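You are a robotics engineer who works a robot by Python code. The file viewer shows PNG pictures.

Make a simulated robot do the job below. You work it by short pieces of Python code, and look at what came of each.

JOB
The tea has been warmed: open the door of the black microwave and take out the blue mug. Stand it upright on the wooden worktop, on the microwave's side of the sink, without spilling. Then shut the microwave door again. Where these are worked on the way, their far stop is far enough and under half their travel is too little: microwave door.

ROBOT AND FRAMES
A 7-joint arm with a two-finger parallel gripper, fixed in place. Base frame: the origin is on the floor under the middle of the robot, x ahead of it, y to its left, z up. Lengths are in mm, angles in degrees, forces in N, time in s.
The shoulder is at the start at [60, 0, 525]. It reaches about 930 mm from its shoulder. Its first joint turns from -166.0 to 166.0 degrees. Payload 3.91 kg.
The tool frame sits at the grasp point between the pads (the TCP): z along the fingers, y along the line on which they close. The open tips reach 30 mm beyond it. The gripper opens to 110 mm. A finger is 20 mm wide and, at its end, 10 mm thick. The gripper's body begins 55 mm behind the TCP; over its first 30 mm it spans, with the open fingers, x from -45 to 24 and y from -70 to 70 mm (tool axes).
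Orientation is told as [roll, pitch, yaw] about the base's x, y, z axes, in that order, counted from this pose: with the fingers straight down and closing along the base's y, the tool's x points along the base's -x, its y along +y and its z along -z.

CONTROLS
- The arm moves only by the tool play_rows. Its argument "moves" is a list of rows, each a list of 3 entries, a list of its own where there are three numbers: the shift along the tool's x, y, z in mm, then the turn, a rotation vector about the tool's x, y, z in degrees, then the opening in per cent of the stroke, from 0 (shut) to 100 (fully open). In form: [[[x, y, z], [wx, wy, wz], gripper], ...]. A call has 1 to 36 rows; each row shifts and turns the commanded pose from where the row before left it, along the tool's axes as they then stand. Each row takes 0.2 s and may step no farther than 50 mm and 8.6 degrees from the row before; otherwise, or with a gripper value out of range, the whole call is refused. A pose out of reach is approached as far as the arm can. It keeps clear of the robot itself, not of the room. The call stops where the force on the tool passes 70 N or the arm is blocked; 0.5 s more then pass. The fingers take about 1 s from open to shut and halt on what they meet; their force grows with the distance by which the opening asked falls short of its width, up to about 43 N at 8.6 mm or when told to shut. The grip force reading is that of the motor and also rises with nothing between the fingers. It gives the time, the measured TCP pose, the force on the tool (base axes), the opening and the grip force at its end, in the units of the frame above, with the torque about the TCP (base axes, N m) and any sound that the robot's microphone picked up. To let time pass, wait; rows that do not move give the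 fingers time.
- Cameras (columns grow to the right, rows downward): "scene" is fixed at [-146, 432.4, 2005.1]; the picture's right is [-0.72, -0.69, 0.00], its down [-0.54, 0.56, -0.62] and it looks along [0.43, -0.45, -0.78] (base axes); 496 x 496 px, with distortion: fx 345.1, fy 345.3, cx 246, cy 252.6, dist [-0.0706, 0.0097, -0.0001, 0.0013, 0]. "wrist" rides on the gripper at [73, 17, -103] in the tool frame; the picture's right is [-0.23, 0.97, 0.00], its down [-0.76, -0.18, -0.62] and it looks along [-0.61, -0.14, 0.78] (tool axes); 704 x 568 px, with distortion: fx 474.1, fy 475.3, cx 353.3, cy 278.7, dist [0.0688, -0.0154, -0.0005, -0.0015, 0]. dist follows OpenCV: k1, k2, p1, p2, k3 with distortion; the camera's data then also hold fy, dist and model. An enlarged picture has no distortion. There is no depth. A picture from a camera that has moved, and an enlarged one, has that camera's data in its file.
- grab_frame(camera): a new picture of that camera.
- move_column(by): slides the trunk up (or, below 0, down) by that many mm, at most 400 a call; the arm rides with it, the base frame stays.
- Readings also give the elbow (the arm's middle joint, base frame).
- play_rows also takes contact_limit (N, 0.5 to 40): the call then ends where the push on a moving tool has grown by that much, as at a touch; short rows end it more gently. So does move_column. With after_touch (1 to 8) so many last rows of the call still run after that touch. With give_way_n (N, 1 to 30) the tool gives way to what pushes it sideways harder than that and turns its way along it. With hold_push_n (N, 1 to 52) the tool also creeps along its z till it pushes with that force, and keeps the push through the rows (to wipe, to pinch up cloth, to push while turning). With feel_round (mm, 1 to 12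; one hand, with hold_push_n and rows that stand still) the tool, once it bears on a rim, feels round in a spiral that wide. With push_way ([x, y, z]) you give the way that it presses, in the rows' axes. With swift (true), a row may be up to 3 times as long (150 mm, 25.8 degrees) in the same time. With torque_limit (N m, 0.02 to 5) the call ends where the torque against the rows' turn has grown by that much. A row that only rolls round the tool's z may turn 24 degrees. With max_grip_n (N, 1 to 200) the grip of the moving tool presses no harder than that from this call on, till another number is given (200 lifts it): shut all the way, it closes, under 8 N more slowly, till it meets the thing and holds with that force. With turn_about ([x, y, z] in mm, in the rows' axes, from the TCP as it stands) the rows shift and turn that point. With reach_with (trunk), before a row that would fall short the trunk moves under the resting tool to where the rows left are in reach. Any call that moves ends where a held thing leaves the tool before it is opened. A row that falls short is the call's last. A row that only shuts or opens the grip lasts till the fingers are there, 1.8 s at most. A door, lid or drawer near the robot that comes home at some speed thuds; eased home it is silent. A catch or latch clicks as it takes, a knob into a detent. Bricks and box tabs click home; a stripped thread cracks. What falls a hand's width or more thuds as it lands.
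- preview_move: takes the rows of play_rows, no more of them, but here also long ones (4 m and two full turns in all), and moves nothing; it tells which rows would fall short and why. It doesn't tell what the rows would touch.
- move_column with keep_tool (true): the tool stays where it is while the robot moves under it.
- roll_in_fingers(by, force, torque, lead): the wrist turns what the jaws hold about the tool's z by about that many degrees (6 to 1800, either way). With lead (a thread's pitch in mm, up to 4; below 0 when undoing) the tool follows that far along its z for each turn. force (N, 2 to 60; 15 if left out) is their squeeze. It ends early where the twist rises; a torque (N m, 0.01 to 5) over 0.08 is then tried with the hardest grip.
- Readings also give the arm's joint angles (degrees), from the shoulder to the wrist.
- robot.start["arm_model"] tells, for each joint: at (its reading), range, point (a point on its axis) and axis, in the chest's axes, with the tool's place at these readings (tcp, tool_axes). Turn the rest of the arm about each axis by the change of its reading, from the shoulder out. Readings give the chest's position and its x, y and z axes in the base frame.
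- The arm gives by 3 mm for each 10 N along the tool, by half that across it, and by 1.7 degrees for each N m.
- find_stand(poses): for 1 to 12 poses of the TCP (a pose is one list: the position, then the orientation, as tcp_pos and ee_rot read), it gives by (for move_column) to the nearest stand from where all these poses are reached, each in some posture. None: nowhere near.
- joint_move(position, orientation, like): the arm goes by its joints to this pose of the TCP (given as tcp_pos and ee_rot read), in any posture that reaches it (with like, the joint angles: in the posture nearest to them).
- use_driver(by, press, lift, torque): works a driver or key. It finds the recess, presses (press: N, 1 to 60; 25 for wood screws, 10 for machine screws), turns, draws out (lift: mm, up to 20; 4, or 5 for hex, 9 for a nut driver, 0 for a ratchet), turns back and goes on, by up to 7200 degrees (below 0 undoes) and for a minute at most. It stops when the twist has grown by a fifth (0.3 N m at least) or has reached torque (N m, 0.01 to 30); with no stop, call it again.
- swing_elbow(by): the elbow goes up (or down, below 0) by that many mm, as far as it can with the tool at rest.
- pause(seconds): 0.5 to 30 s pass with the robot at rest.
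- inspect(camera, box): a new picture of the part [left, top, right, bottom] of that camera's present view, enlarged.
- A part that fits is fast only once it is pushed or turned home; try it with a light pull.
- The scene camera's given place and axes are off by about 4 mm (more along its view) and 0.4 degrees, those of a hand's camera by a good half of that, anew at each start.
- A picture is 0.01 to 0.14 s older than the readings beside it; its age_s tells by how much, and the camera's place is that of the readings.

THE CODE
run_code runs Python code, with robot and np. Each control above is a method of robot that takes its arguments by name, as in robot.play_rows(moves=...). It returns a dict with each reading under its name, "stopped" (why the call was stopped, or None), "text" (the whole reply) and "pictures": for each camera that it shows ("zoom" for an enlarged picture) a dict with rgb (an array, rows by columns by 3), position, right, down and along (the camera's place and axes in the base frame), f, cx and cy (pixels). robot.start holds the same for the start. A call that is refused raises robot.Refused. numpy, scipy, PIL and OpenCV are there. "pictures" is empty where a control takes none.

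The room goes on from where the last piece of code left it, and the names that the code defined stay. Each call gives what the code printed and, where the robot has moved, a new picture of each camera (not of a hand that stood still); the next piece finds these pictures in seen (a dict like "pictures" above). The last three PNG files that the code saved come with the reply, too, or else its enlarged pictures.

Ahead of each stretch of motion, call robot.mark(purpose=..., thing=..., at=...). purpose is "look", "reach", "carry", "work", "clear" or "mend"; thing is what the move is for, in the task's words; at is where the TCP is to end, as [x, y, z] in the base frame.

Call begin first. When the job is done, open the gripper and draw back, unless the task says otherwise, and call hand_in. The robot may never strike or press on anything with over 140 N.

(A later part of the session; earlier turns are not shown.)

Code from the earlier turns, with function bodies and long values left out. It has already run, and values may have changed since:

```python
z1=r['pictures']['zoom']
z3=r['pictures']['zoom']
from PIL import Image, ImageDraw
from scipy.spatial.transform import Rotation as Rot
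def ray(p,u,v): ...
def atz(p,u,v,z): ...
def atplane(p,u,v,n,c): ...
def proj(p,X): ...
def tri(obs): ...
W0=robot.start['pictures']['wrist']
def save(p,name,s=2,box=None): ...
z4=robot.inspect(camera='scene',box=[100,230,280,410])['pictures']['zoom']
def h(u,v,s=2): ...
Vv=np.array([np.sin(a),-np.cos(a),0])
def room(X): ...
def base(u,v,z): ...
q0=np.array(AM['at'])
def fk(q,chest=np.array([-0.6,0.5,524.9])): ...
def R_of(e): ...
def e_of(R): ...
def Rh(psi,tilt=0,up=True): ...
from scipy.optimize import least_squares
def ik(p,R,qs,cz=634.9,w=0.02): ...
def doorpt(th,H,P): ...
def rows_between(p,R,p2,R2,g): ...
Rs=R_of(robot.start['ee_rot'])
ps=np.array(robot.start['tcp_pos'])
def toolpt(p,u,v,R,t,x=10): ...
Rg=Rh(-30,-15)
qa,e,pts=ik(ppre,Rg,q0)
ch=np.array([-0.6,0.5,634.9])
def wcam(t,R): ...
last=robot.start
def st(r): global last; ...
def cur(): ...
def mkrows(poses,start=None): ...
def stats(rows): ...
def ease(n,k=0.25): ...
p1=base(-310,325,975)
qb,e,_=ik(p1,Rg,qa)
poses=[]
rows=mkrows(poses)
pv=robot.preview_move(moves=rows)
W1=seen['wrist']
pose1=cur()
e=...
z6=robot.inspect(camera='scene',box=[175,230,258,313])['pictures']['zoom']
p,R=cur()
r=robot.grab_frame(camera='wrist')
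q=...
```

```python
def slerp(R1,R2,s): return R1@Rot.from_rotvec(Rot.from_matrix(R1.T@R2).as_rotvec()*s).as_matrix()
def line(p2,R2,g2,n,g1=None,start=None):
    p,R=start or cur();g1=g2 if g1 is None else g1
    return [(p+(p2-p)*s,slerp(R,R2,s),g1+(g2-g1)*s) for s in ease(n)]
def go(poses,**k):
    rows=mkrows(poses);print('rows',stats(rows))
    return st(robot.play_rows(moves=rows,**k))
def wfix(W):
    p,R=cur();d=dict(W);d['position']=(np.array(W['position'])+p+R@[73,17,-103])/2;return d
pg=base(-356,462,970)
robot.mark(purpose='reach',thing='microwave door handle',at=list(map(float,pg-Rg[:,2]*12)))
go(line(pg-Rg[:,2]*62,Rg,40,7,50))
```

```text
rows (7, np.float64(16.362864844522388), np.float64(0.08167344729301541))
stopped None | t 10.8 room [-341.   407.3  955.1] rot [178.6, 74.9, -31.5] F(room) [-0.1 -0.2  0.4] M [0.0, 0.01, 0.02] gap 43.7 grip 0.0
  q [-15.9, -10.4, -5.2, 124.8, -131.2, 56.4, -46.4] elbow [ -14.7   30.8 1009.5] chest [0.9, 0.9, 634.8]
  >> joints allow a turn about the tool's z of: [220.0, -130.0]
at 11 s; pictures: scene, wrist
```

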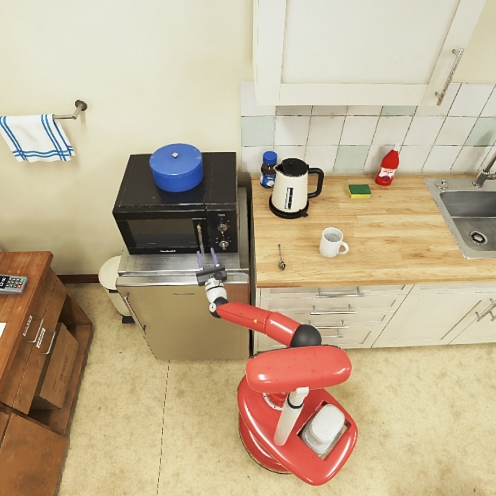

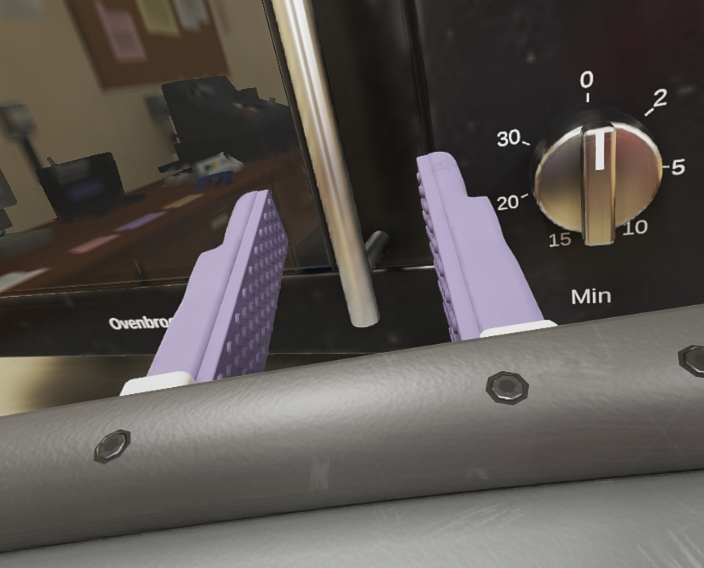

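```python
W2=wfix(seen['wrist'])
W1f=dict(W1);W1f['position']=(np.array(W1['position'])+pose1[0]+pose1[1]@[73,17,-103])/2
print(cur()[1].T@(seen['wrist']['position']-cur()[0]))
for n,(a1,a2) in dict(hb=[(362.5,283),(366,321)],zero=[(505,121),(587,79)],two=[(550,133),(660,97)],five=[(565.5,177),(678,167)],ten=[(543,216.5),(635,227)],post=[(374,226),(381,236)]).items():
    X,e=tri([(W1f,*a1),(W2,*a2)]);print(n,room(X),np.array(e))
for W in (W1f,W2):
    g=W['rgb'].astype(float).sum(2)
    for v in (20,80,140,200):
        row=g[v,260:400];idx=np.where(row>230)[0]+260
        runs=np.split(idx,np.where(np.diff(idx)>3)[0]+1)
        print(v,[(x[0],x[-1],room(atplane(W,x[0]-.5,v,Vv,462)),room(atplane(W,x[-1]+.5,v,Vv,462))) for x in runs if len(x)>15])
save(W2,'b.png')
```

```text
[  72.7   18.8 -105. ]
hb [-362.   455.4  907.1] [0.5 0.5]
zero [-276.1  490.7  978.8] [0.3 0.3]
two [-254.9  491.1  968.4] [0.4 0.4]
five [-248.5  492.4  943.7] [0.3 0.3]
ten [-260.7  492.8  922.9] [0.3 0.3]
post [-363.5  500.5  927.1] [0.3 0.3]
20 [(np.int64(260), np.int64(277), array([-386.1,  462. , 1052.7]), array([-376.5,  462. , 1050.4])), (np.int64(289), np.int64(311), array([-370.7,  462. , 1049. ]), array([-358.8,  462. , 1046.2]))]
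80 [(np.int64(304), np.int64(324), array([-370.7,  462. , 1021.8]), array([-359.3,  462. , 1019.4]))]
140 [(np.int64(319), np.int64(338), array([-370.7,  462. ,  991.4]), array([-359.3,  462. ,  989.4]))]
200 [(np.int64(334), np.int64(350), array([-370.7,  462. ,  957.6]), array([-360.5,  462. ,  956.2]))]
20 [(np.int64(276), np.int64(312), array([-371.4,  462. , 1019.4]), array([-358.5,  462. , 1016.5]))]
80 [(np.int64(260), np.int64(281), array([-383.3,  462. , 1003.3]), array([-374.8,  462. , 1001.7])), (np.int64(291), np.int64(324), array([-371.4,  462. , 1001. ]), array([-358.9,  462. ,  998.6]))]
140 [(np.int64(306), np.int64(337), array([-371.4,  462. ,  980.6]), array([-359. ,  462. ,  978.6]))]
200 [(np.int64(322), np.int64(349), array([-371. ,  462. ,  957.8]), array([-359.6,  462. ,  956.3]))]
at 11 s; pictures: b.png
```

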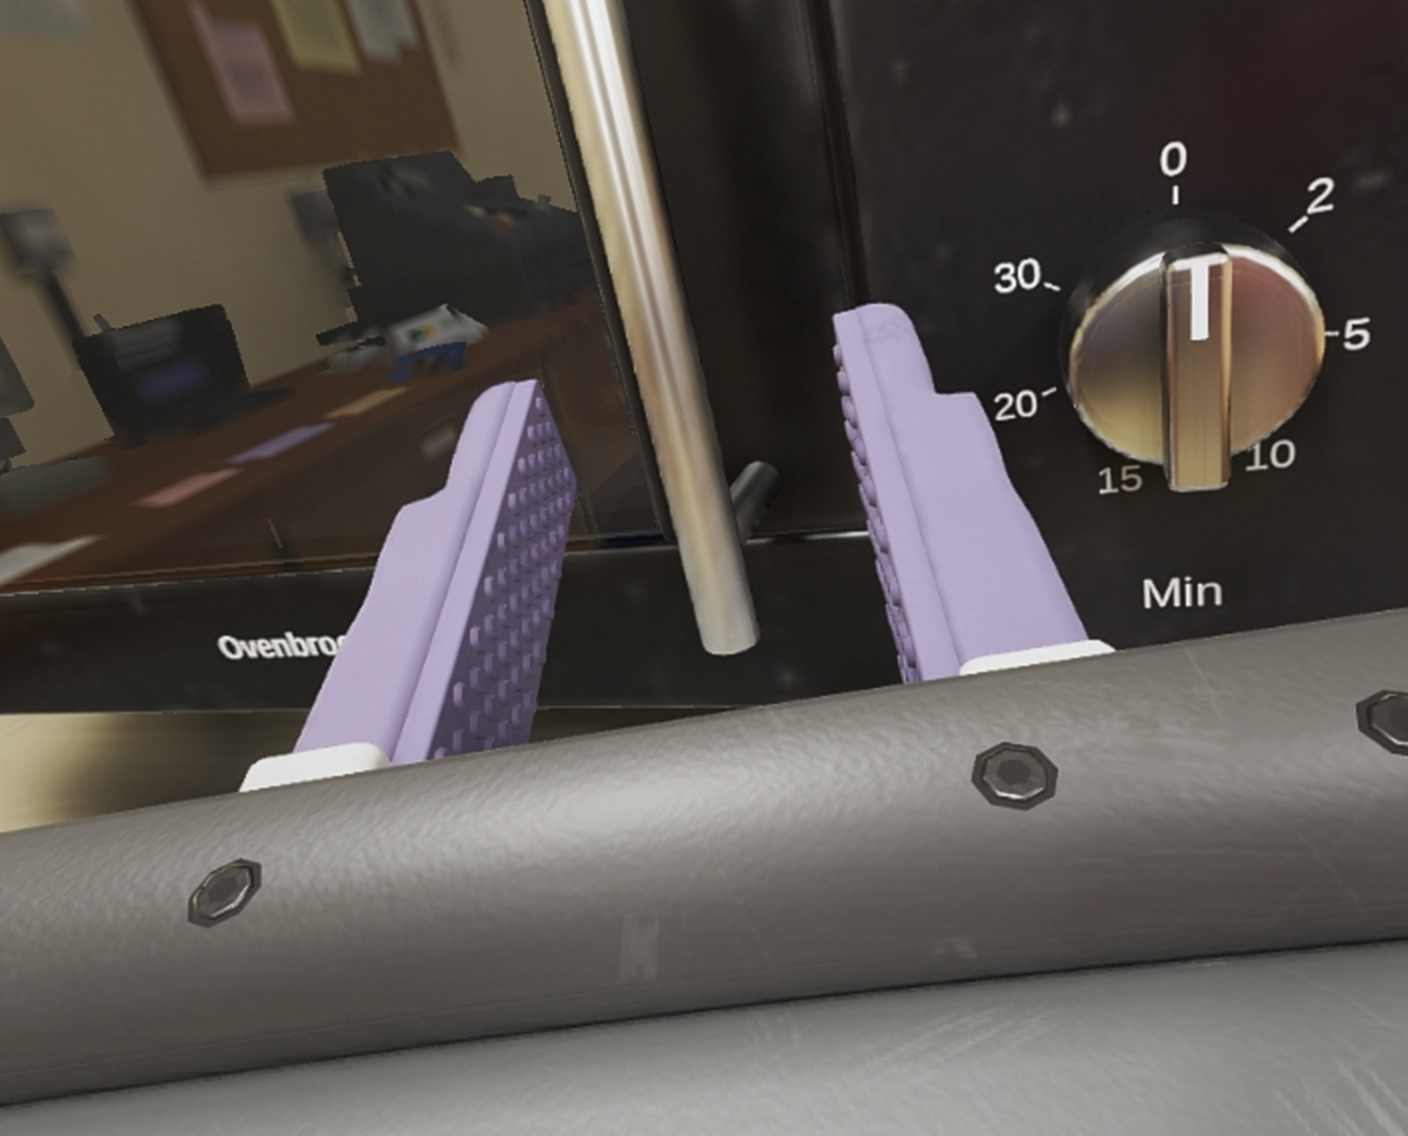

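```python
B=np.array([-363.,456,970]);H=np.array([-668.,510]);DEP=10
def hp(th,psi,tilt=-15,dep=None):
    R=Rh(psi,tilt);return base(*doorpt(th,H,B))-R[:,2]*(DEP if dep is None else dep),R
pg,_=hp(0,-30)
robot.mark(purpose='reach',thing='microwave door handle',at=list(map(float,pg)))
go(line(pg,Rg,28,6,40)+[(pg,Rg,0)],max_grip_n=30)
```

```text
rows (7, np.float64(9.819840671354724), np.float64(0.08717439411109543))
stopped None | t 13.7 room [-357.6  445.5  968.3] rot [179.9, 75.2, -30.1] F(room) [4.3 0.9 0.9] M [0.02, 0.04, -0.01] gap 11.9 grip 26.7
  q [-14.3, -5.3, -7.4, 117.6, -132.8, 52.0, -45.2] elbow [ -42.1   47.8 1009.8] chest [0.8, 0.5, 634.8]
  >> joints allow a turn about the tool's z of: [220.0, -120.0]
at 14 s; pictures: scene, wrist
```

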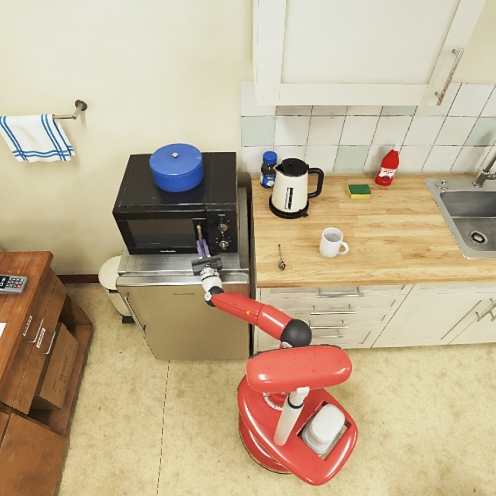

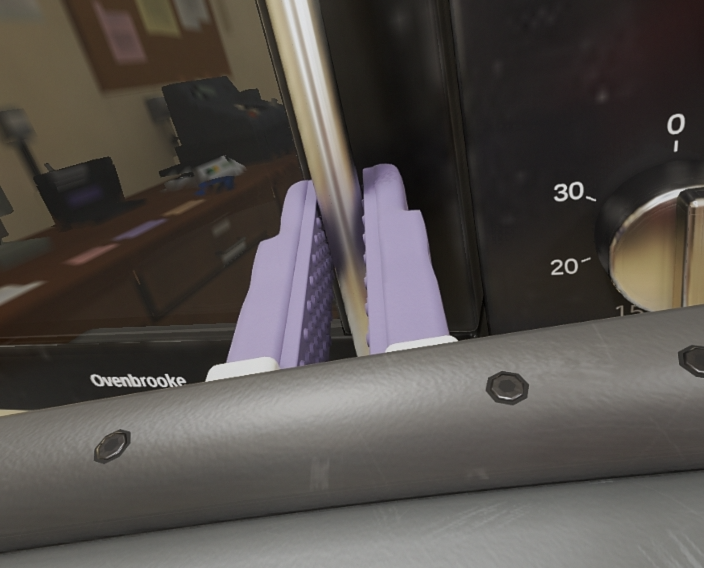

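```python
W3=wfix(seen['wrist'])
p,R=cur();B=room(p+Rg[:,2]*DEP);print(B)
robot.mark(purpose='work',thing='microwave door',at=list(map(float,hp(86,-35)[0])))
go([(*hp(t,-30),0) for t in (0.4,1,1.8,3,4.6,6.6,8.8,10.8,12)])
z7=robot.inspect(camera='scene',box=[105,180,225,300])['pictures']['zoom'];save(z7,'a.png')
```

```text
[-360.1  454.9  970.9]
rows (9, np.float64(12.01098013328285), np.float64(0.20167411367205576))
stopped None | t 15.9 room [-371.8  380.2  968. ] rot [-180.0, 75.2, -30.7] F(room) [11.  -2.8  0. ] M [-0.01, 0.05, -0.28] gap 11.8 grip 26.1
  q [-18.4, -8.4, -0.8, 120.7, -123.8, 60.1, -52.8] elbow [ -25.9   35.3 1009.5] chest [-0.9, 0.4, 634.8]
  >> joints allow a turn about the tool's z of: [220.0, -120.0]
at 16 s; pictures: scene, wrist, a.png
```

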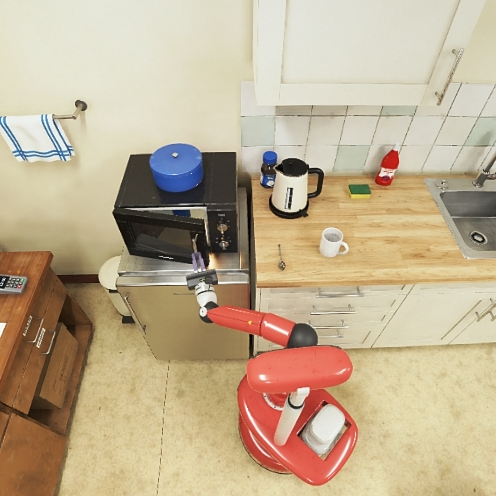

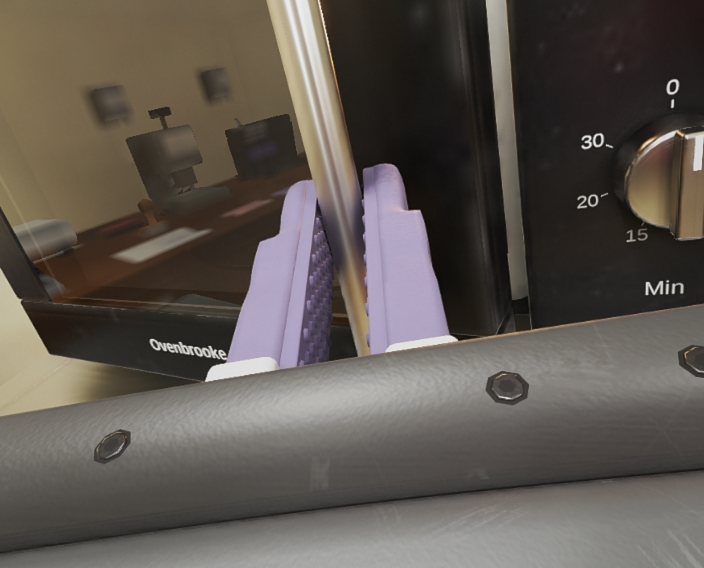

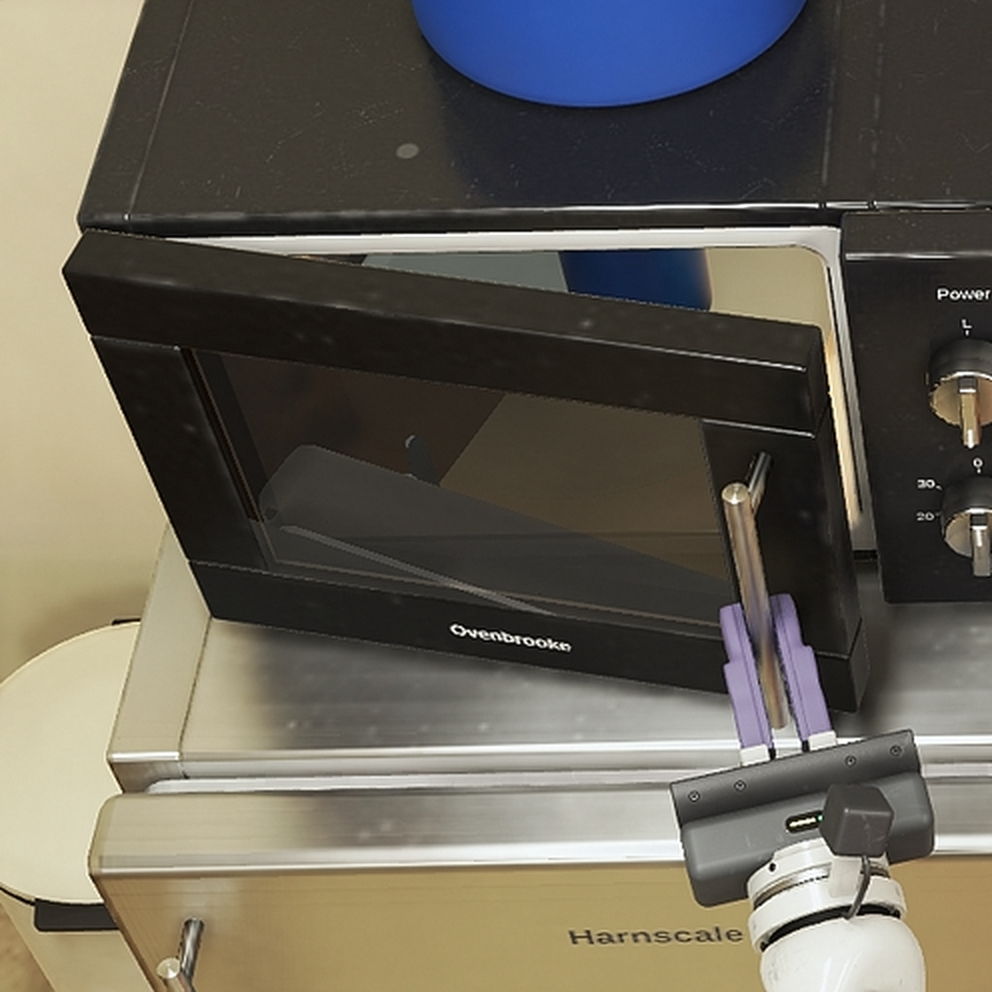

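```python
zt=1122
for n,a1,a2 in [('front-left',(84,513),(63,270)),('back-left',(92,484),(83,229)),('front-right',(660,506),(806,369)),('back-right',(659,474),(817,324)),('body FL',(96,473),(79,216)),('dot',(341,425),(407,151))]:
    print(n,room(atz(z1,*h(*a1),zt)),room(atz(z7,*h(*a2),zt)))
print(room(atz(z1,*h(195,774),868)),room(atz(z7,*h(214,618),868)))
W4=wfix(seen['wrist'])
print(room(atplane(W1f,64,328,Vv,494)),room(atplane(W4,50,353,Vv,494)))
```

```text
front-left [-671.9  500.  1122. ] [-671.3  498.7 1122. ]
back-left [-672.5  524.8 1122. ] [-668.1  524.9 1122. ]
front-right [-328.3  497.2 1122. ] [-336.5  429.7 1122. ]
back-right [-330.3  524.9 1122. ] [-333.2  456.7 1122. ]
body FL [-672.2  534.4 1122. ] [-671.7  533.4 1122. ]
dot [-529.6  573.6 1122. ] [-529.   573.2 1122. ]
[-673.5  502.1  868. ] [-671.7  501.4  868. ]
[-681.2  494.   866.1] [-679.8  494.   868.6]
at 16 s; pictures: none, as the robot has not moved
```

```python
H=np.array([-676.,495]);B=np.array([-360.,455,970.5])
def theta_of(pb):
    d=pb[:2]-H;d0=B[:2]-H
    return np.degrees(np.arctan2(d0[1],d0[0])-np.arctan2(d[1],d[0])),np.linalg.norm(d),np.linalg.norm(d0)
p,R=cur();t0=theta_of(room(p+R[:,2]*DEP));print(t0)
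poses=[(*hp(t0[0]+(88-t0[0])*s,-30-6*s),0) for s in ease(30,.2)]
q=np.array(last['joint angles'])
for i,(pi,Ri,g) in enumerate(poses):
    q,e,pts=ik(pi,Ri,q)
    if i%5==4: print(q,round(e,2),room(pts[3]),room(pts[5]))
pv=robot.preview_move(moves=mkrows(poses));print(pv['text'])
if 'every row' in pv['text']: go(poses,max_grip_n=8)
```

```text
(np.float64(12.038069086331918), np.float64(319.6645552982249), np.float64(318.5215848258953))
[ -21.2   -8.3    3.3  120.7 -119.2   65.4  -56.3] 0.0 [ -27.1   33.3 1011.1] [-339.5  151.7  914.9]
[ -27.2   -3.1   11.2  115.4 -111.3   78.   -62.7] 0.0 [ -59.8   40.2 1011.1] [-391.5   80.4  914.9]
[ -33.     7.2   16.1  103.9 -108.8   88.7  -68.1] 0.0 [-125.3   49.3 1002.1] [-460.9   23.9  914.9]
[ -38.4   20.4   17.4   86.6 -110.5   94.7  -74.7] 0.0 [-206.    50.1  973.7] [-542.8  -13.2  914.9]
[ -43.1   35.7   16.2   62.2 -114.    94.5  -84.2] 0.0 [-290.    40.2  918.1] [-630.9  -28.2  914.9]
[ -45.3   45.    15.2   45.4 -115.7   91.8  -91.1] 0.0 [-332.5   31.1  874. ] [-672.8  -27.4  914.9]
every row is in reach
rows (30, np.float64(17.21585127866308), np.float64(0.6964866669549955))
stopped None | t 22.1 room [-705.   165.   967.6] rot [179.9, 75.0, -35.0] F(room) [ 0.7  2.5 -0.3] M [0.01, -0.02, -0.05] gap 11.8 grip 9.0
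  q [-45.0, 43.5, 15.5, 47.8, -115.6, 91.6, -89.9] elbow [-328.    35.4  879.4] chest [2.2, 2.9, 634.5]
  >> joints allow a turn about the tool's z of: [270.0, -80.0]
at 22 s; pictures: scene, wrist
```

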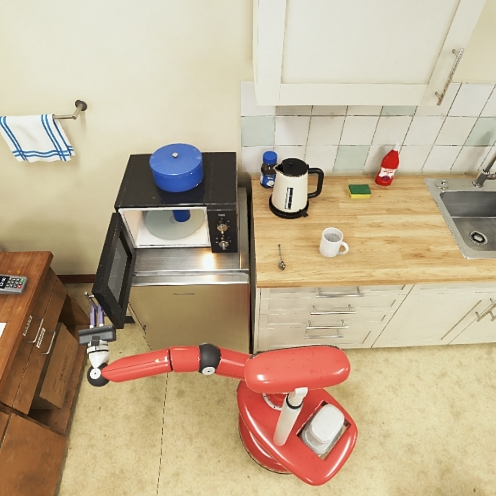

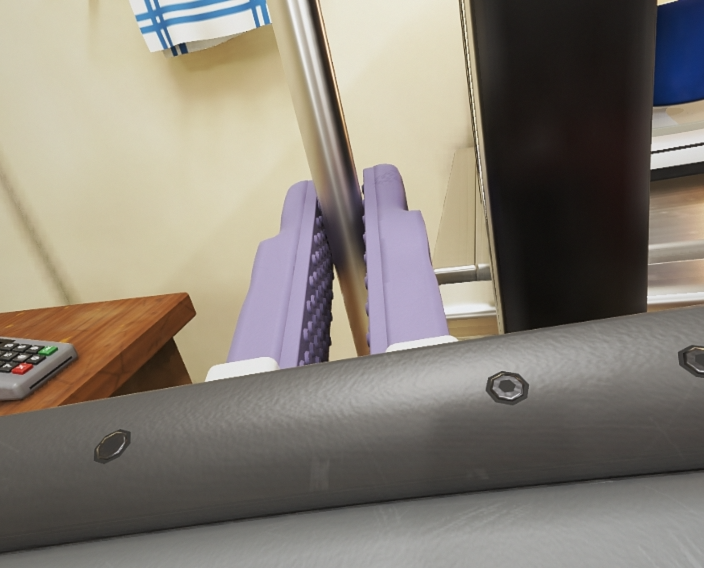

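```python
W5=wfix(seen['wrist']);pose_open=cur();q_open=np.array(last['joint angles'])
z8=robot.inspect(camera='scene',box=[125,180,220,275])['pictures']['zoom'];save(z8,'a.png')
z9=robot.inspect(camera='scene',box=[60,270,150,360])['pictures']['zoom'];save(z9,'b.png')
save(W5,'c.png',4,[524,0,704,240])
```

```text
at 22 s; pictures: a.png, b.png, c.png
```

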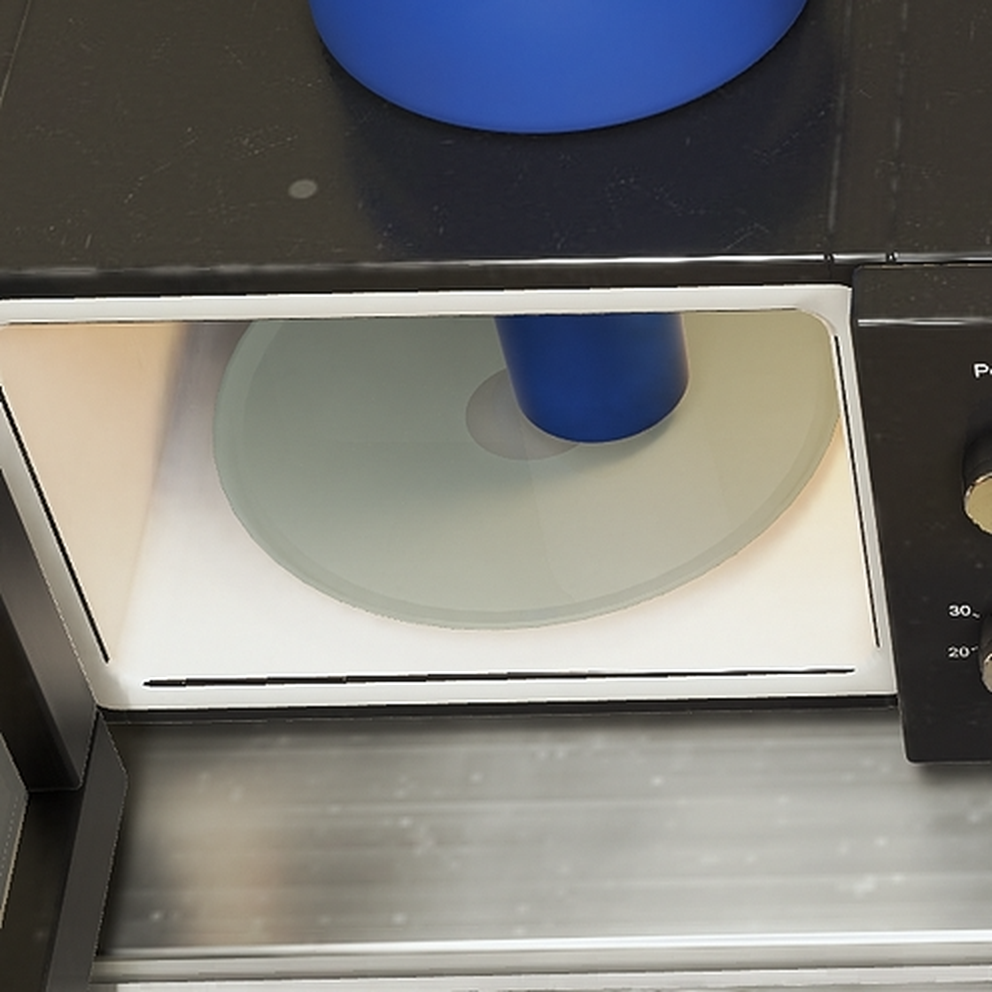

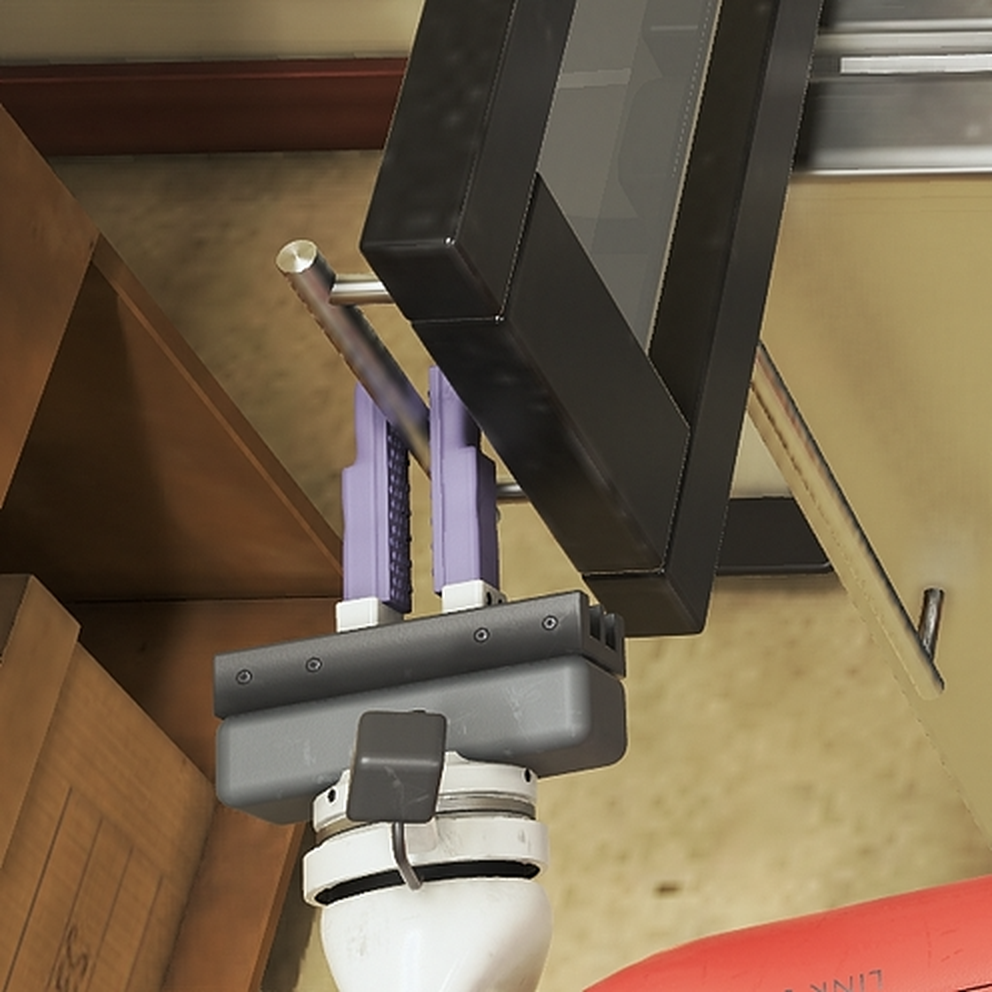

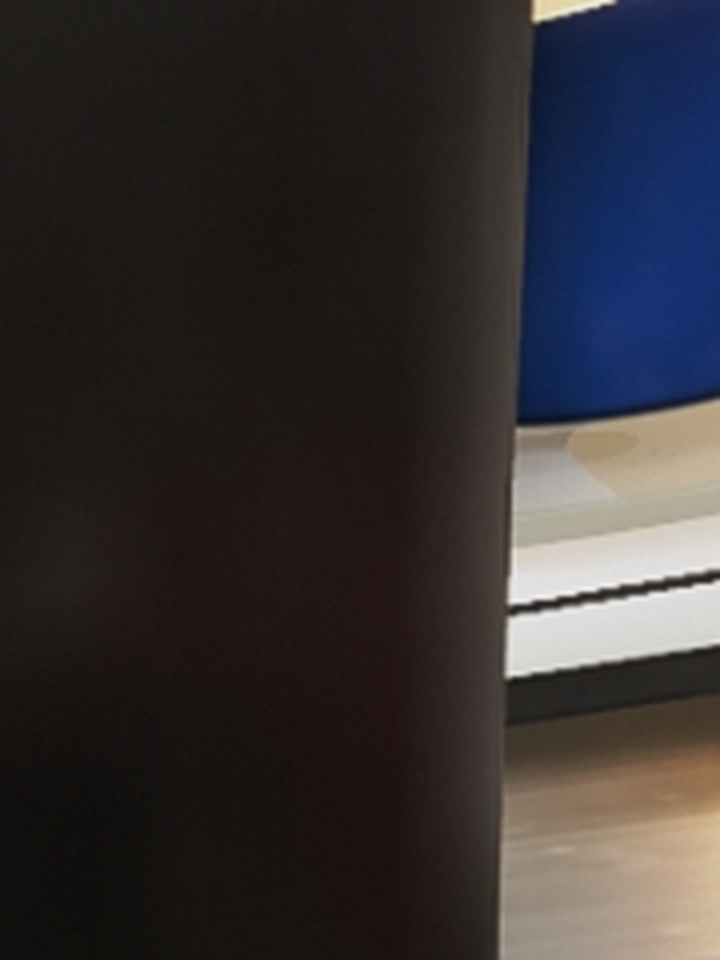

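```python
print('cavity',[room(atplane(z8,*h(*q),Vv,529)) for q in [(10,324),(800,310),(836,337),(878,646),(853,671),(146,683),(107,661),(500,712)]])
for z in (895,905,915):
    print(z,'mug',[room(atz(z8,*h(*q),z)) for q in [(597,442),(517,392),(689,372)]],'plate',[room(atz(z8,*h(*q),z)) for q in [(505,629),(213,435),(838,400)]])
for V in (630,645,660): print(V,room(atplane(W5,524+600/4,420/4,Vv,V)),room(atplane(W5,524+580/4,10/4,Vv,V)))
print(room(atplane(W5,524+620/4,591/4,Vv,524)),room(atplane(W5,524+620/4,710/4,Vv,524)))
print('door edge',room(atz(z9,*h(362,247),1122)),room(atz(z9,*h(452,242),1122)))
```

```text
cavity [array([-633.2,  529. , 1099.1]), array([-347. ,  529. , 1099.2]), array([-335.3,  529. , 1085.2]), array([-334.5,  529. ,  910.4]), array([-346.,  529.,  895.]), array([-633.7,  529. ,  896. ]), array([-645.9,  529. ,  910.3]), array([-493.6,  529. ,  873.1])]
895 mug [array([-462.6,  661.2,  895. ]), array([-500.3,  692.3,  895. ]), array([-426. ,  702.7,  895. ])] plate [array([-490.8,  555.3,  895. ]), array([-629. ,  669.5,  895. ]), array([-359.8,  683.9,  895. ])]
905 mug [array([-460.2,  651.5,  905. ]), array([-497.6,  682.4,  905. ]), array([-424. ,  692.7,  905. ])] plate [array([-488.2,  546.7,  905. ]), array([-625.2,  659.8,  905. ]), array([-358.4,  674. ,  905. ])]
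915 mug [array([-457.9,  641.9,  915. ]), array([-494.9,  672.4,  915. ]), array([-422. ,  682.7,  915. ])] plate [array([-485.6,  538. ,  915. ]), array([-621.3,  650.1,  915. ]), array([-356.9,  664.2,  915. ])]
630 [-489.6  630.   907.8] [-498.3  630.  1000.3]
645 [-485.   645.   905.1] [-493.9  645.  1000.1]
660 [-480.4  660.   902.4] [-489.5  660.   999.8]
[-517.1  524.   891. ] [-515.9  524.   865.2]
door edge [-660.1  155.6 1122. ] [-634.7  156.6 1122. ]
at 22 s; pictures: none, as the robot has not moved
```

```python
from scipy.ndimage import gaussian_filter1d
def path(wps,n,rnd=15,k=.2,rw=2.5):
    # wps: rows of U,V,z,psi,tilt,grip ; corners rounded
    w=np.array(wps,float);d=np.r_[0,np.cumsum(np.linalg.norm(np.diff(w[:,:5]*[1,1,1,rw,rw],axis=0),axis=1))]
    s=np.linspace(0,d[-1],int(d[-1])+2);X=np.array([np.interp(s,d,w[:,j]) for j in range(6)]).T
    m=min(len(X)-1,int(4*rnd)+1)
    Xp=np.r_[2*X[0]-X[m:0:-1],X,2*X[-1]-X[-2:-m-2:-1]]
    X=gaussian_filter1d(Xp,rnd,axis=0,mode='nearest')[m:-m];X[-1]=w[-1]
    Y=np.array([np.interp(ease(n,k)*d[-1],s,X[:,j]) for j in range(6)]).T
    return [(base(*y[:3]),Rh(y[3],y[4]),float(np.clip(y[5],0,100))) for y in Y]
def wp_now(g):
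    p,R=cur();z=R[:,2];return [*room(p),np.degrees(np.arctan2(z[1],z[0])),-np.degrees(np.arcsin(z[2])),g]
def check(poses,every=4):
    q=np.array(last['joint angles'])
    for i,(pi,Ri,g) in enumerate(poses):
        q,e,pts=ik(pi,Ri,q)
        if i%every==every-1 or i==len(poses)-1: print(i,room(pi),round(g),q,round(e,2),'el',room(pts[3]),'wr',room(pts[5]))
    pv=robot.preview_move(moves=mkrows(poses));print(pv['text'],stats(mkrows(poses)));return 'every row' in pv['text']
p,R=cur();w0=wp_now(20);print(w0)
robot.mark(purpose='clear',thing='microwave door handle',at=list(map(float,base(-694,92,962))))
poses=[(p,R,20)]+path([w0,[-692,82,962,-35,-15,20],[-580,85,965,-36,-14,20],[-510,160,972,-38,-12,45],[-448,420,985,-42,-8,100]],28,rnd=12,k=.25)
if check(poses,2):
    go(poses)
```

```text
[np.float64(-704.9814040467716), np.float64(164.996605868856), np.float64(967.6), np.float64(-34.89647238950634), np.float64(-14.999976617029029), 20]
1 [-704.5  161.8  967.4] 20 [ -45.6   44.5   15.5   46.5 -115.8   91.6  -90.5] 0.0 el [-330.2   29.5  876.7] wr [-670.1  -33.2  914.4]
3 [-701.8  144.5  966.2] 20 [ -47.1   44.4   15.5   46.9 -115.8   93.2  -90.6] 0.0 el [-329.3   21.9  877.2] wr [-667.5  -50.6  913.2]
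5 [-696.7  112.4  964. ] 20 [ -50.    44.5   15.7   47.1 -116.    96.2  -91.2] 0.0 el [-328.5    7.3  876.6] wr [-662.6  -82.7  911. ]
7 [-675.1   82.9  962.5] 20 [ -51.9   41.2   16.3   53.4 -115.2  100.6  -89.3] 0.0 el [-312.6   -1.1  893. ] wr [-641.6 -112.4  910. ]
9 [-623.3   83.8  963.8] 20 [ -50.1   31.6   17.7   69.7 -111.7  104.4  -83.3] 0.0 el [-266.8   10.8  935.3] wr [-591.2 -112.1  912.9]
11 [-574.4   92.7  965.7] 23 [ -48.1   23.5   18.6   81.8 -108.1  105.9  -79. ] 0.0 el [-223.1   20.3  964.3] wr [-544.2 -104.1  916.8]
13 [-538.3  129.7  969.2] 35 [ -44.2   16.7   17.9   90.3 -105.1  103.   -76.1] 0.0 el [-184.2   32.7  983.4] wr [-511.5  -68.4  923.7]
15 [-508.1  170.6  972.5] 47 [ -40.2   11.1   16.3   96.4 -103.1   98.5  -74.2] 0.0 el [-150.1   40.6  995.6] wr [-484.5  -28.6  930.4]
17 [-495.4  221.1  975.1] 58 [ -35.9    8.5   13.5   98.7 -103.    92.1  -73.2] 0.0 el [-133.9   48.1 1000. ] wr [-474.5   21.   935.7]
19 [-483.3  271.9  977.6] 69 [ -31.6    7.    10.6   99.6 -103.4   85.6  -72.4] 0.0 el [-123.3   54.5 1002.4] wr [-465.1   71.   941. ]
21 [-471.2  322.6  980.1] 79 [ -27.5    6.3    7.5   99.5 -104.1   79.   -71.8] 0.0 el [-118.    61.2 1003.2] wr [-455.7  121.   946.3]
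23 [-460.3  368.4  982.4] 89 [ -23.8    6.6    4.7   98.3 -104.8   73.1  -71.5] 0.0 el [-117.7   68.4 1002.8] wr [-447.3  166.3  951.1]
25 [-452.8  399.9  984. ] 96 [ -21.3    7.2    2.9   97.  -105.2   69.1  -71.4] 0.0 el [-119.7   74.5 1001.9] wr [-441.4  197.4  954.4]
27 [-448.7  416.9  984.8] 99 [ -20.     7.7    1.9   96.  -105.4   67.   -71.3] 0.0 el [-121.5   78.2 1001.2] wr [-438.3  214.2  956.2]
28 [-448.  420.  985.] 100 [ -19.7    7.8    1.7   95.9 -105.4   66.6  -71.3] 0.0 el [-121.9   78.9 1001. ] wr [-437.7  217.3  956.5]
every row is in reach (29, np.float64(26.154315618554055), np.float64(0.7179853075443183))
rows (29, np.float64(26.154315618554055), np.float64(0.7179853075443183))
stopped None | t 28.6 room [-447.9  418.9  984.5] rot [-179.0, 81.8, -41.2] F(room) [-0.3  0.3  0.7] M [0.02, -0.02, 0.01] gap 109.8 grip 0.1
  q [-21.8, 7.4, -0.7, 96.4, -105.4, 66.6, -70.7] elbow [-121.8   77.1 1001.6] chest [1.7, 1.2, 635.3]
  >> joints allow a turn about the tool's z of: [240.0, -100.0]
at 29 s; pictures: scene, wrist
```

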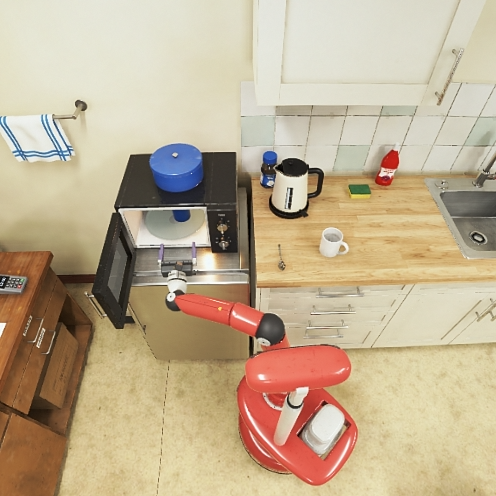

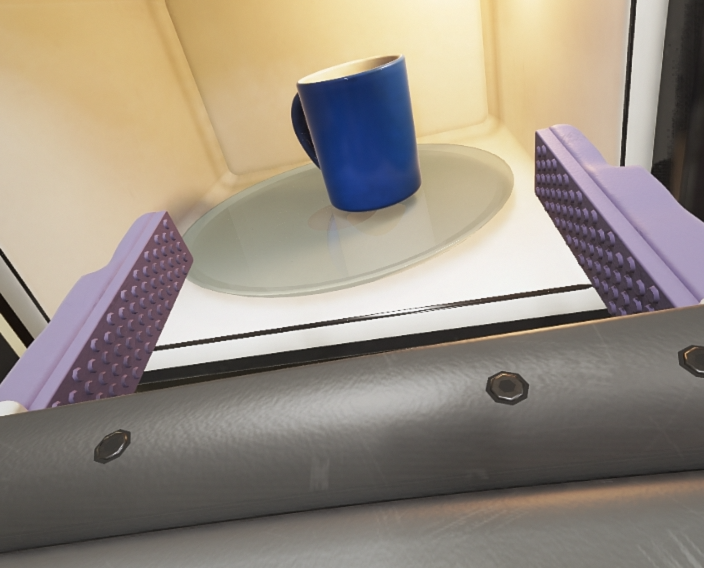

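```python
W6=wfix(seen['wrist']);print(cur()[1].T@(seen['wrist']['position']-cur()[0]))
za=wfix(robot.inspect(camera='wrist',box=[245,40,475,226])['pictures']['zoom']);print(za['rgb'].shape)
def circ(c,r,z,n=90):
    t=np.linspace(0,2*np.pi,n);return np.array([base(c[0]+r*np.cos(x),c[1]+r*np.sin(x),z) for x in t])
def overlay(P,curves,name,s=2):
    im=Image.fromarray(P['rgb'].astype(np.uint8));im=im.resize((im.width*s,im.height*s),Image.LANCZOS);d=ImageDraw.Draw(im)
    for c in curves: d.line([tuple(x) for x in (proj(P,c)+.5)*s-.5],fill=(255,0,0),width=1)
    im.save(name)
overlay(za,[circ((-465,688),39,904),circ((-465,688),39,1000)],'a.png')
print([room(atplane(W6,*q,Vv,524)) for q in [(633,2),(622,165),(590,286),(156,349),(2,252),(48,319)]])
```

```text
[  71.4   18.1 -100.6]
(570, 704, 3)
[array([-342.3,  524. , 1015. ]), array([-342.2,  524. ,  952.9]), array([-354. ,  524. ,  891.9]), array([-599.8,  524. ,  891.6]), array([-652.4,  524. ,  968.1]), array([-652.8,  524. ,  923.6])]
at 29 s; pictures: a.png
```

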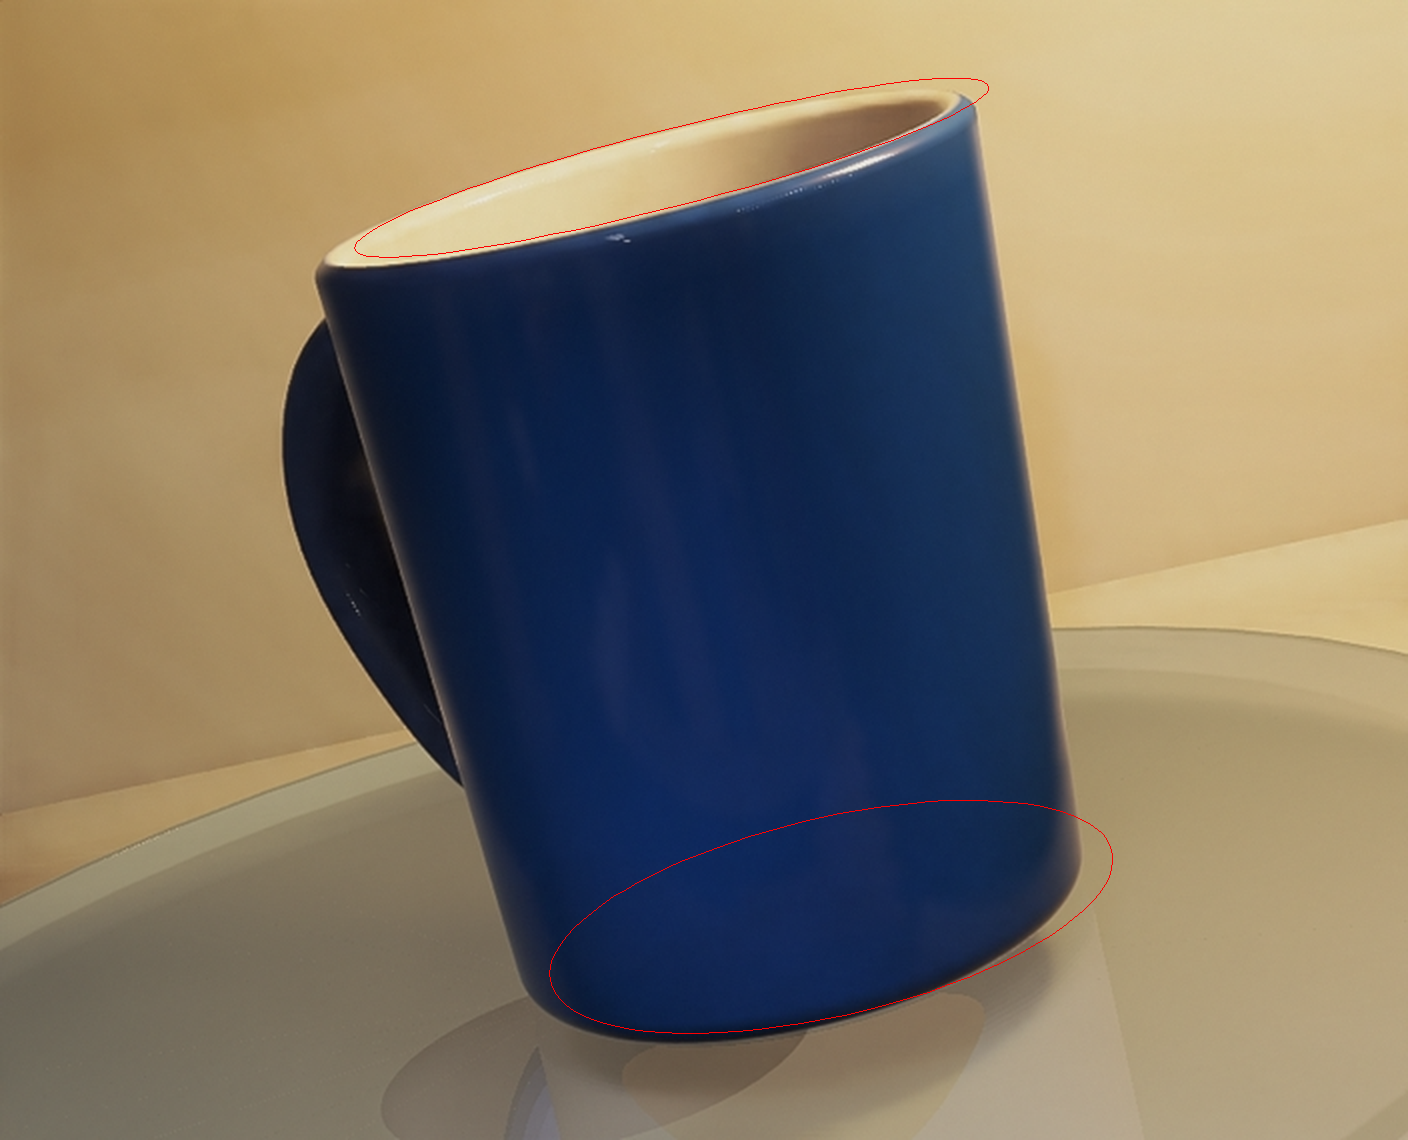

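```python
zb=robot.inspect(camera='scene',box=[135,235,218,318])['pictures']['zoom']
def crop(P,c,w,s):
    im=Image.fromarray(P['rgb'].astype(np.uint8)).crop([c[0]-w,c[1]-w,c[0]+w,c[1]+w]);return im.resize((2*w*s,2*w*s),Image.LANCZOS)
views=[(z6,pose1),(z9,pose_open),(zb,cur()),(z4,(ps,Rs))]
out=Image.new('RGB',(1280,1280))
for i,(P,(pp,RR)) in enumerate(views):
    c=proj(P,pp+RR@[40,10,-110])[0].round().astype(int);w,s=(80,4) if i<3 else (40,8)
    im=crop(P,c,w,s);d=ImageDraw.Draw(im)
    Mx=np.array([Rs.T@W0[k] for k in('right','down','along')]).T
    cs=[np.array([73,17,-103])+Mx@[a1*15,b1*15,c1] for a1 in(-1,1) for b1 in(-1,1) for c1 in(0,-26)]
    uv=(proj(P,[pp+RR@x for x in cs])-(c-w)+.5)*s-.5
    for j in range(8):
        for b1 in(1,2,4):
            if j&b1==0:d.line([tuple(uv[j]),tuple(uv[j|b1])],fill=(255,0,0))
    out.paste(im,(i%2*640,i//2*640))
print(np.array(cs).max(0));out.save('a.png')
```

```text
[103.7  38.  -93.6]
at 29 s; pictures: a.png
```

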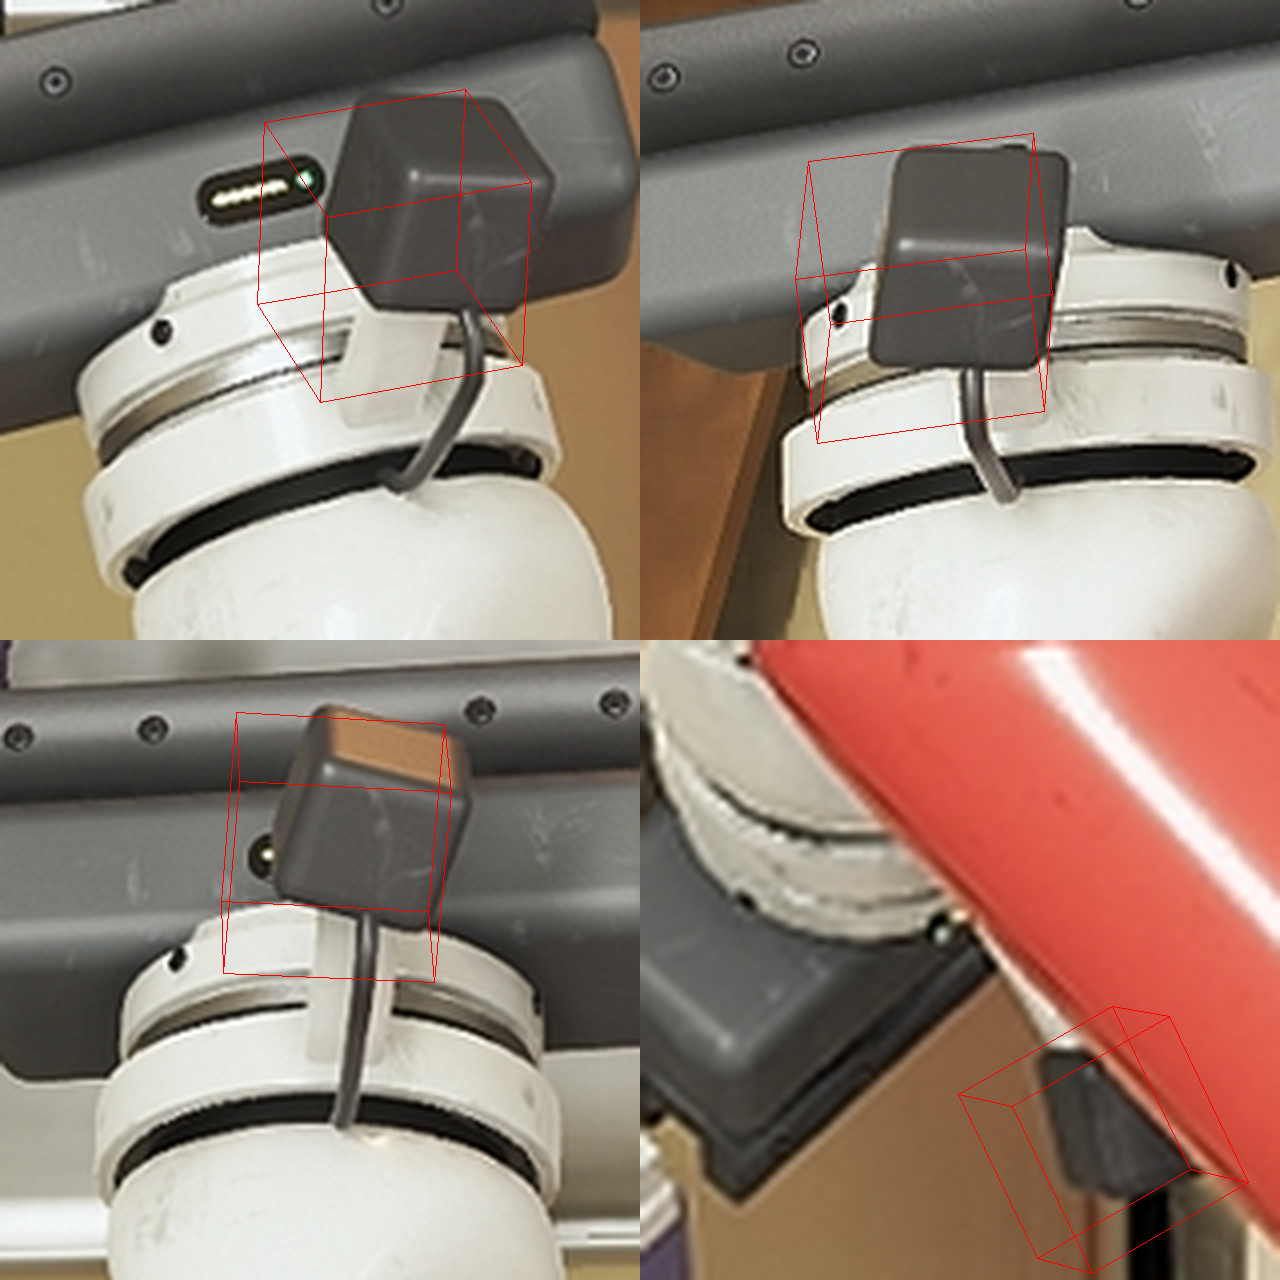

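```python
M=np.array([-468.,686,963]);Rm=Rh(-36,0);dm=room(Rm[:,2])
robot.mark(purpose='reach',thing='blue mug',at=list(map(float,base(*(M-2*dm)))))
poses=path([wp_now(100),[*(M-165*dm+[-3,0,1]),-37,0,100],[*(M-85*dm),-36,0,100]],12,rnd=20)
if check(poses+[(base(*M),Rm,100)],4): go(poses)
```

```text
3 [-446.7  472.4  974. ] 100 [ -17.2    9.9   -2.9   92.6 -103.2   55.9  -72. ] 0.0 el [-130.8   91.5  997.5] wr [-427.5  268.8  959.7]
7 [-448.4  546.6  963.9] 100 [-10.7  15.5  -5.3  84.5 -99.6  43.  -75.3] 0.0 el [-152.2  122.2  985.9] wr [-419.3  343.7  963.6]
11 [-454.8  602.   963. ] 100 [ -6.3  22.   -6.3  75.2 -97.3  36.8 -78.1] 0.0 el [-175.8  155.2  968.1] wr [-423.1  399.5  963. ]
12 [-468.  686.  963.] 100 [  2.   35.3  -2.3  53.7 -87.1  32.2 -91.9] 0.01 el [-208.9  224.1  918.9] wr [-436.3  483.5  963. ]
every row is in reach (13, np.float64(84.99999999999986), np.float64(1.7084967257083055))
rows (12, np.float64(19.10844947424818), np.float64(1.7084967257083055))
stopped None | t 31.3 room [-453.3  602.2  962.6] rot [-55.5, 89.8, 88.4] F(room) [ 0.1 -0.  -0.3] M [0.0, -0.01, -0.02] gap 109.8 grip 0.0
  q [-4.6, 21.4, -3.8, 75.9, -98.2, 37.5, -77.8] elbow [-169.1  156.1  967.3] chest [2.0, 0.7, 634.1]
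  >> joints allow a turn about the tool's z of: [250.0, -90.0]
at 31 s; pictures: scene, wrist
```

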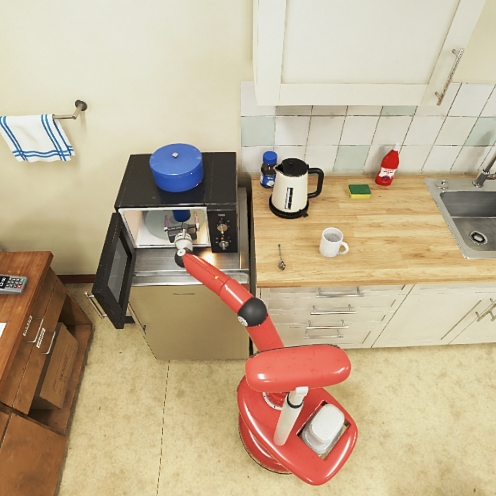

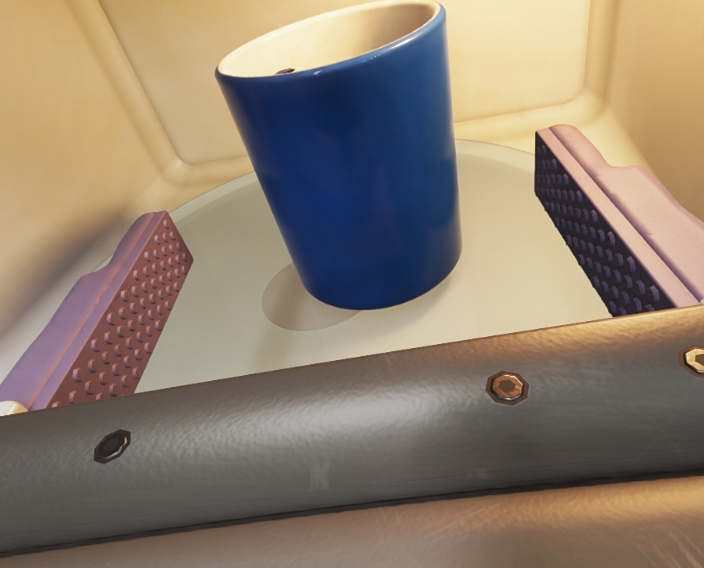

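```python
W7=wfix(seen['wrist']);print(cur()[1].T@(seen['wrist']['position']-cur()[0]))
sil=[(za,*h(320,295),-1),(za,*h(500,900),-1),(za,*h(981,150),1),(za,*h(1076,820),1),(W7,219,88,-1),(W7,258,180,-1),(W7,293,262,-1),(W7,448,40,1),(W7,456,150,1),(W7,461,240,1)]
def res(x):
    o=[]
    for P,u,v,sg in sil:
        a0,d=ray(P,u,v);a0=room(a0)[:2];d=room(d)[:2];d/=np.linalg.norm(d);n=np.array([d[1],-d[0]])
        o.append((a0-x[:2])@n-sg*x[2])
    return o
s=least_squares(res,[-468,686,40]);print(s.x,s.fun)
overlay(W7,[circ(s.x,s.x[2],904),circ(s.x,s.x[2],998)],'a.png')
p,R=cur();print('in tool',R.T@(base(s.x[0],s.x[1],963)-p))
zc=robot.inspect(camera='scene',box=[235,140,445,350])['pictures']['zoom']
overlay(zc,[circ((45,425),41,900),circ((45,425),41,996),circ((157,481),40,900),circ((157,481),41,995),circ((25,570),41,900),circ((22,748),92,900)],'b.png')
```

```text
[  72.    16.4 -102.9]
[-467.7  683.2   39.9] [-0.8  0.9 -0.2 -2.1 -0.8 -0.1  0.9  1.9  1.1 -0.7]
in tool [ 0.6 -1.9 82.2]
at 31 s; pictures: a.png, b.png
```

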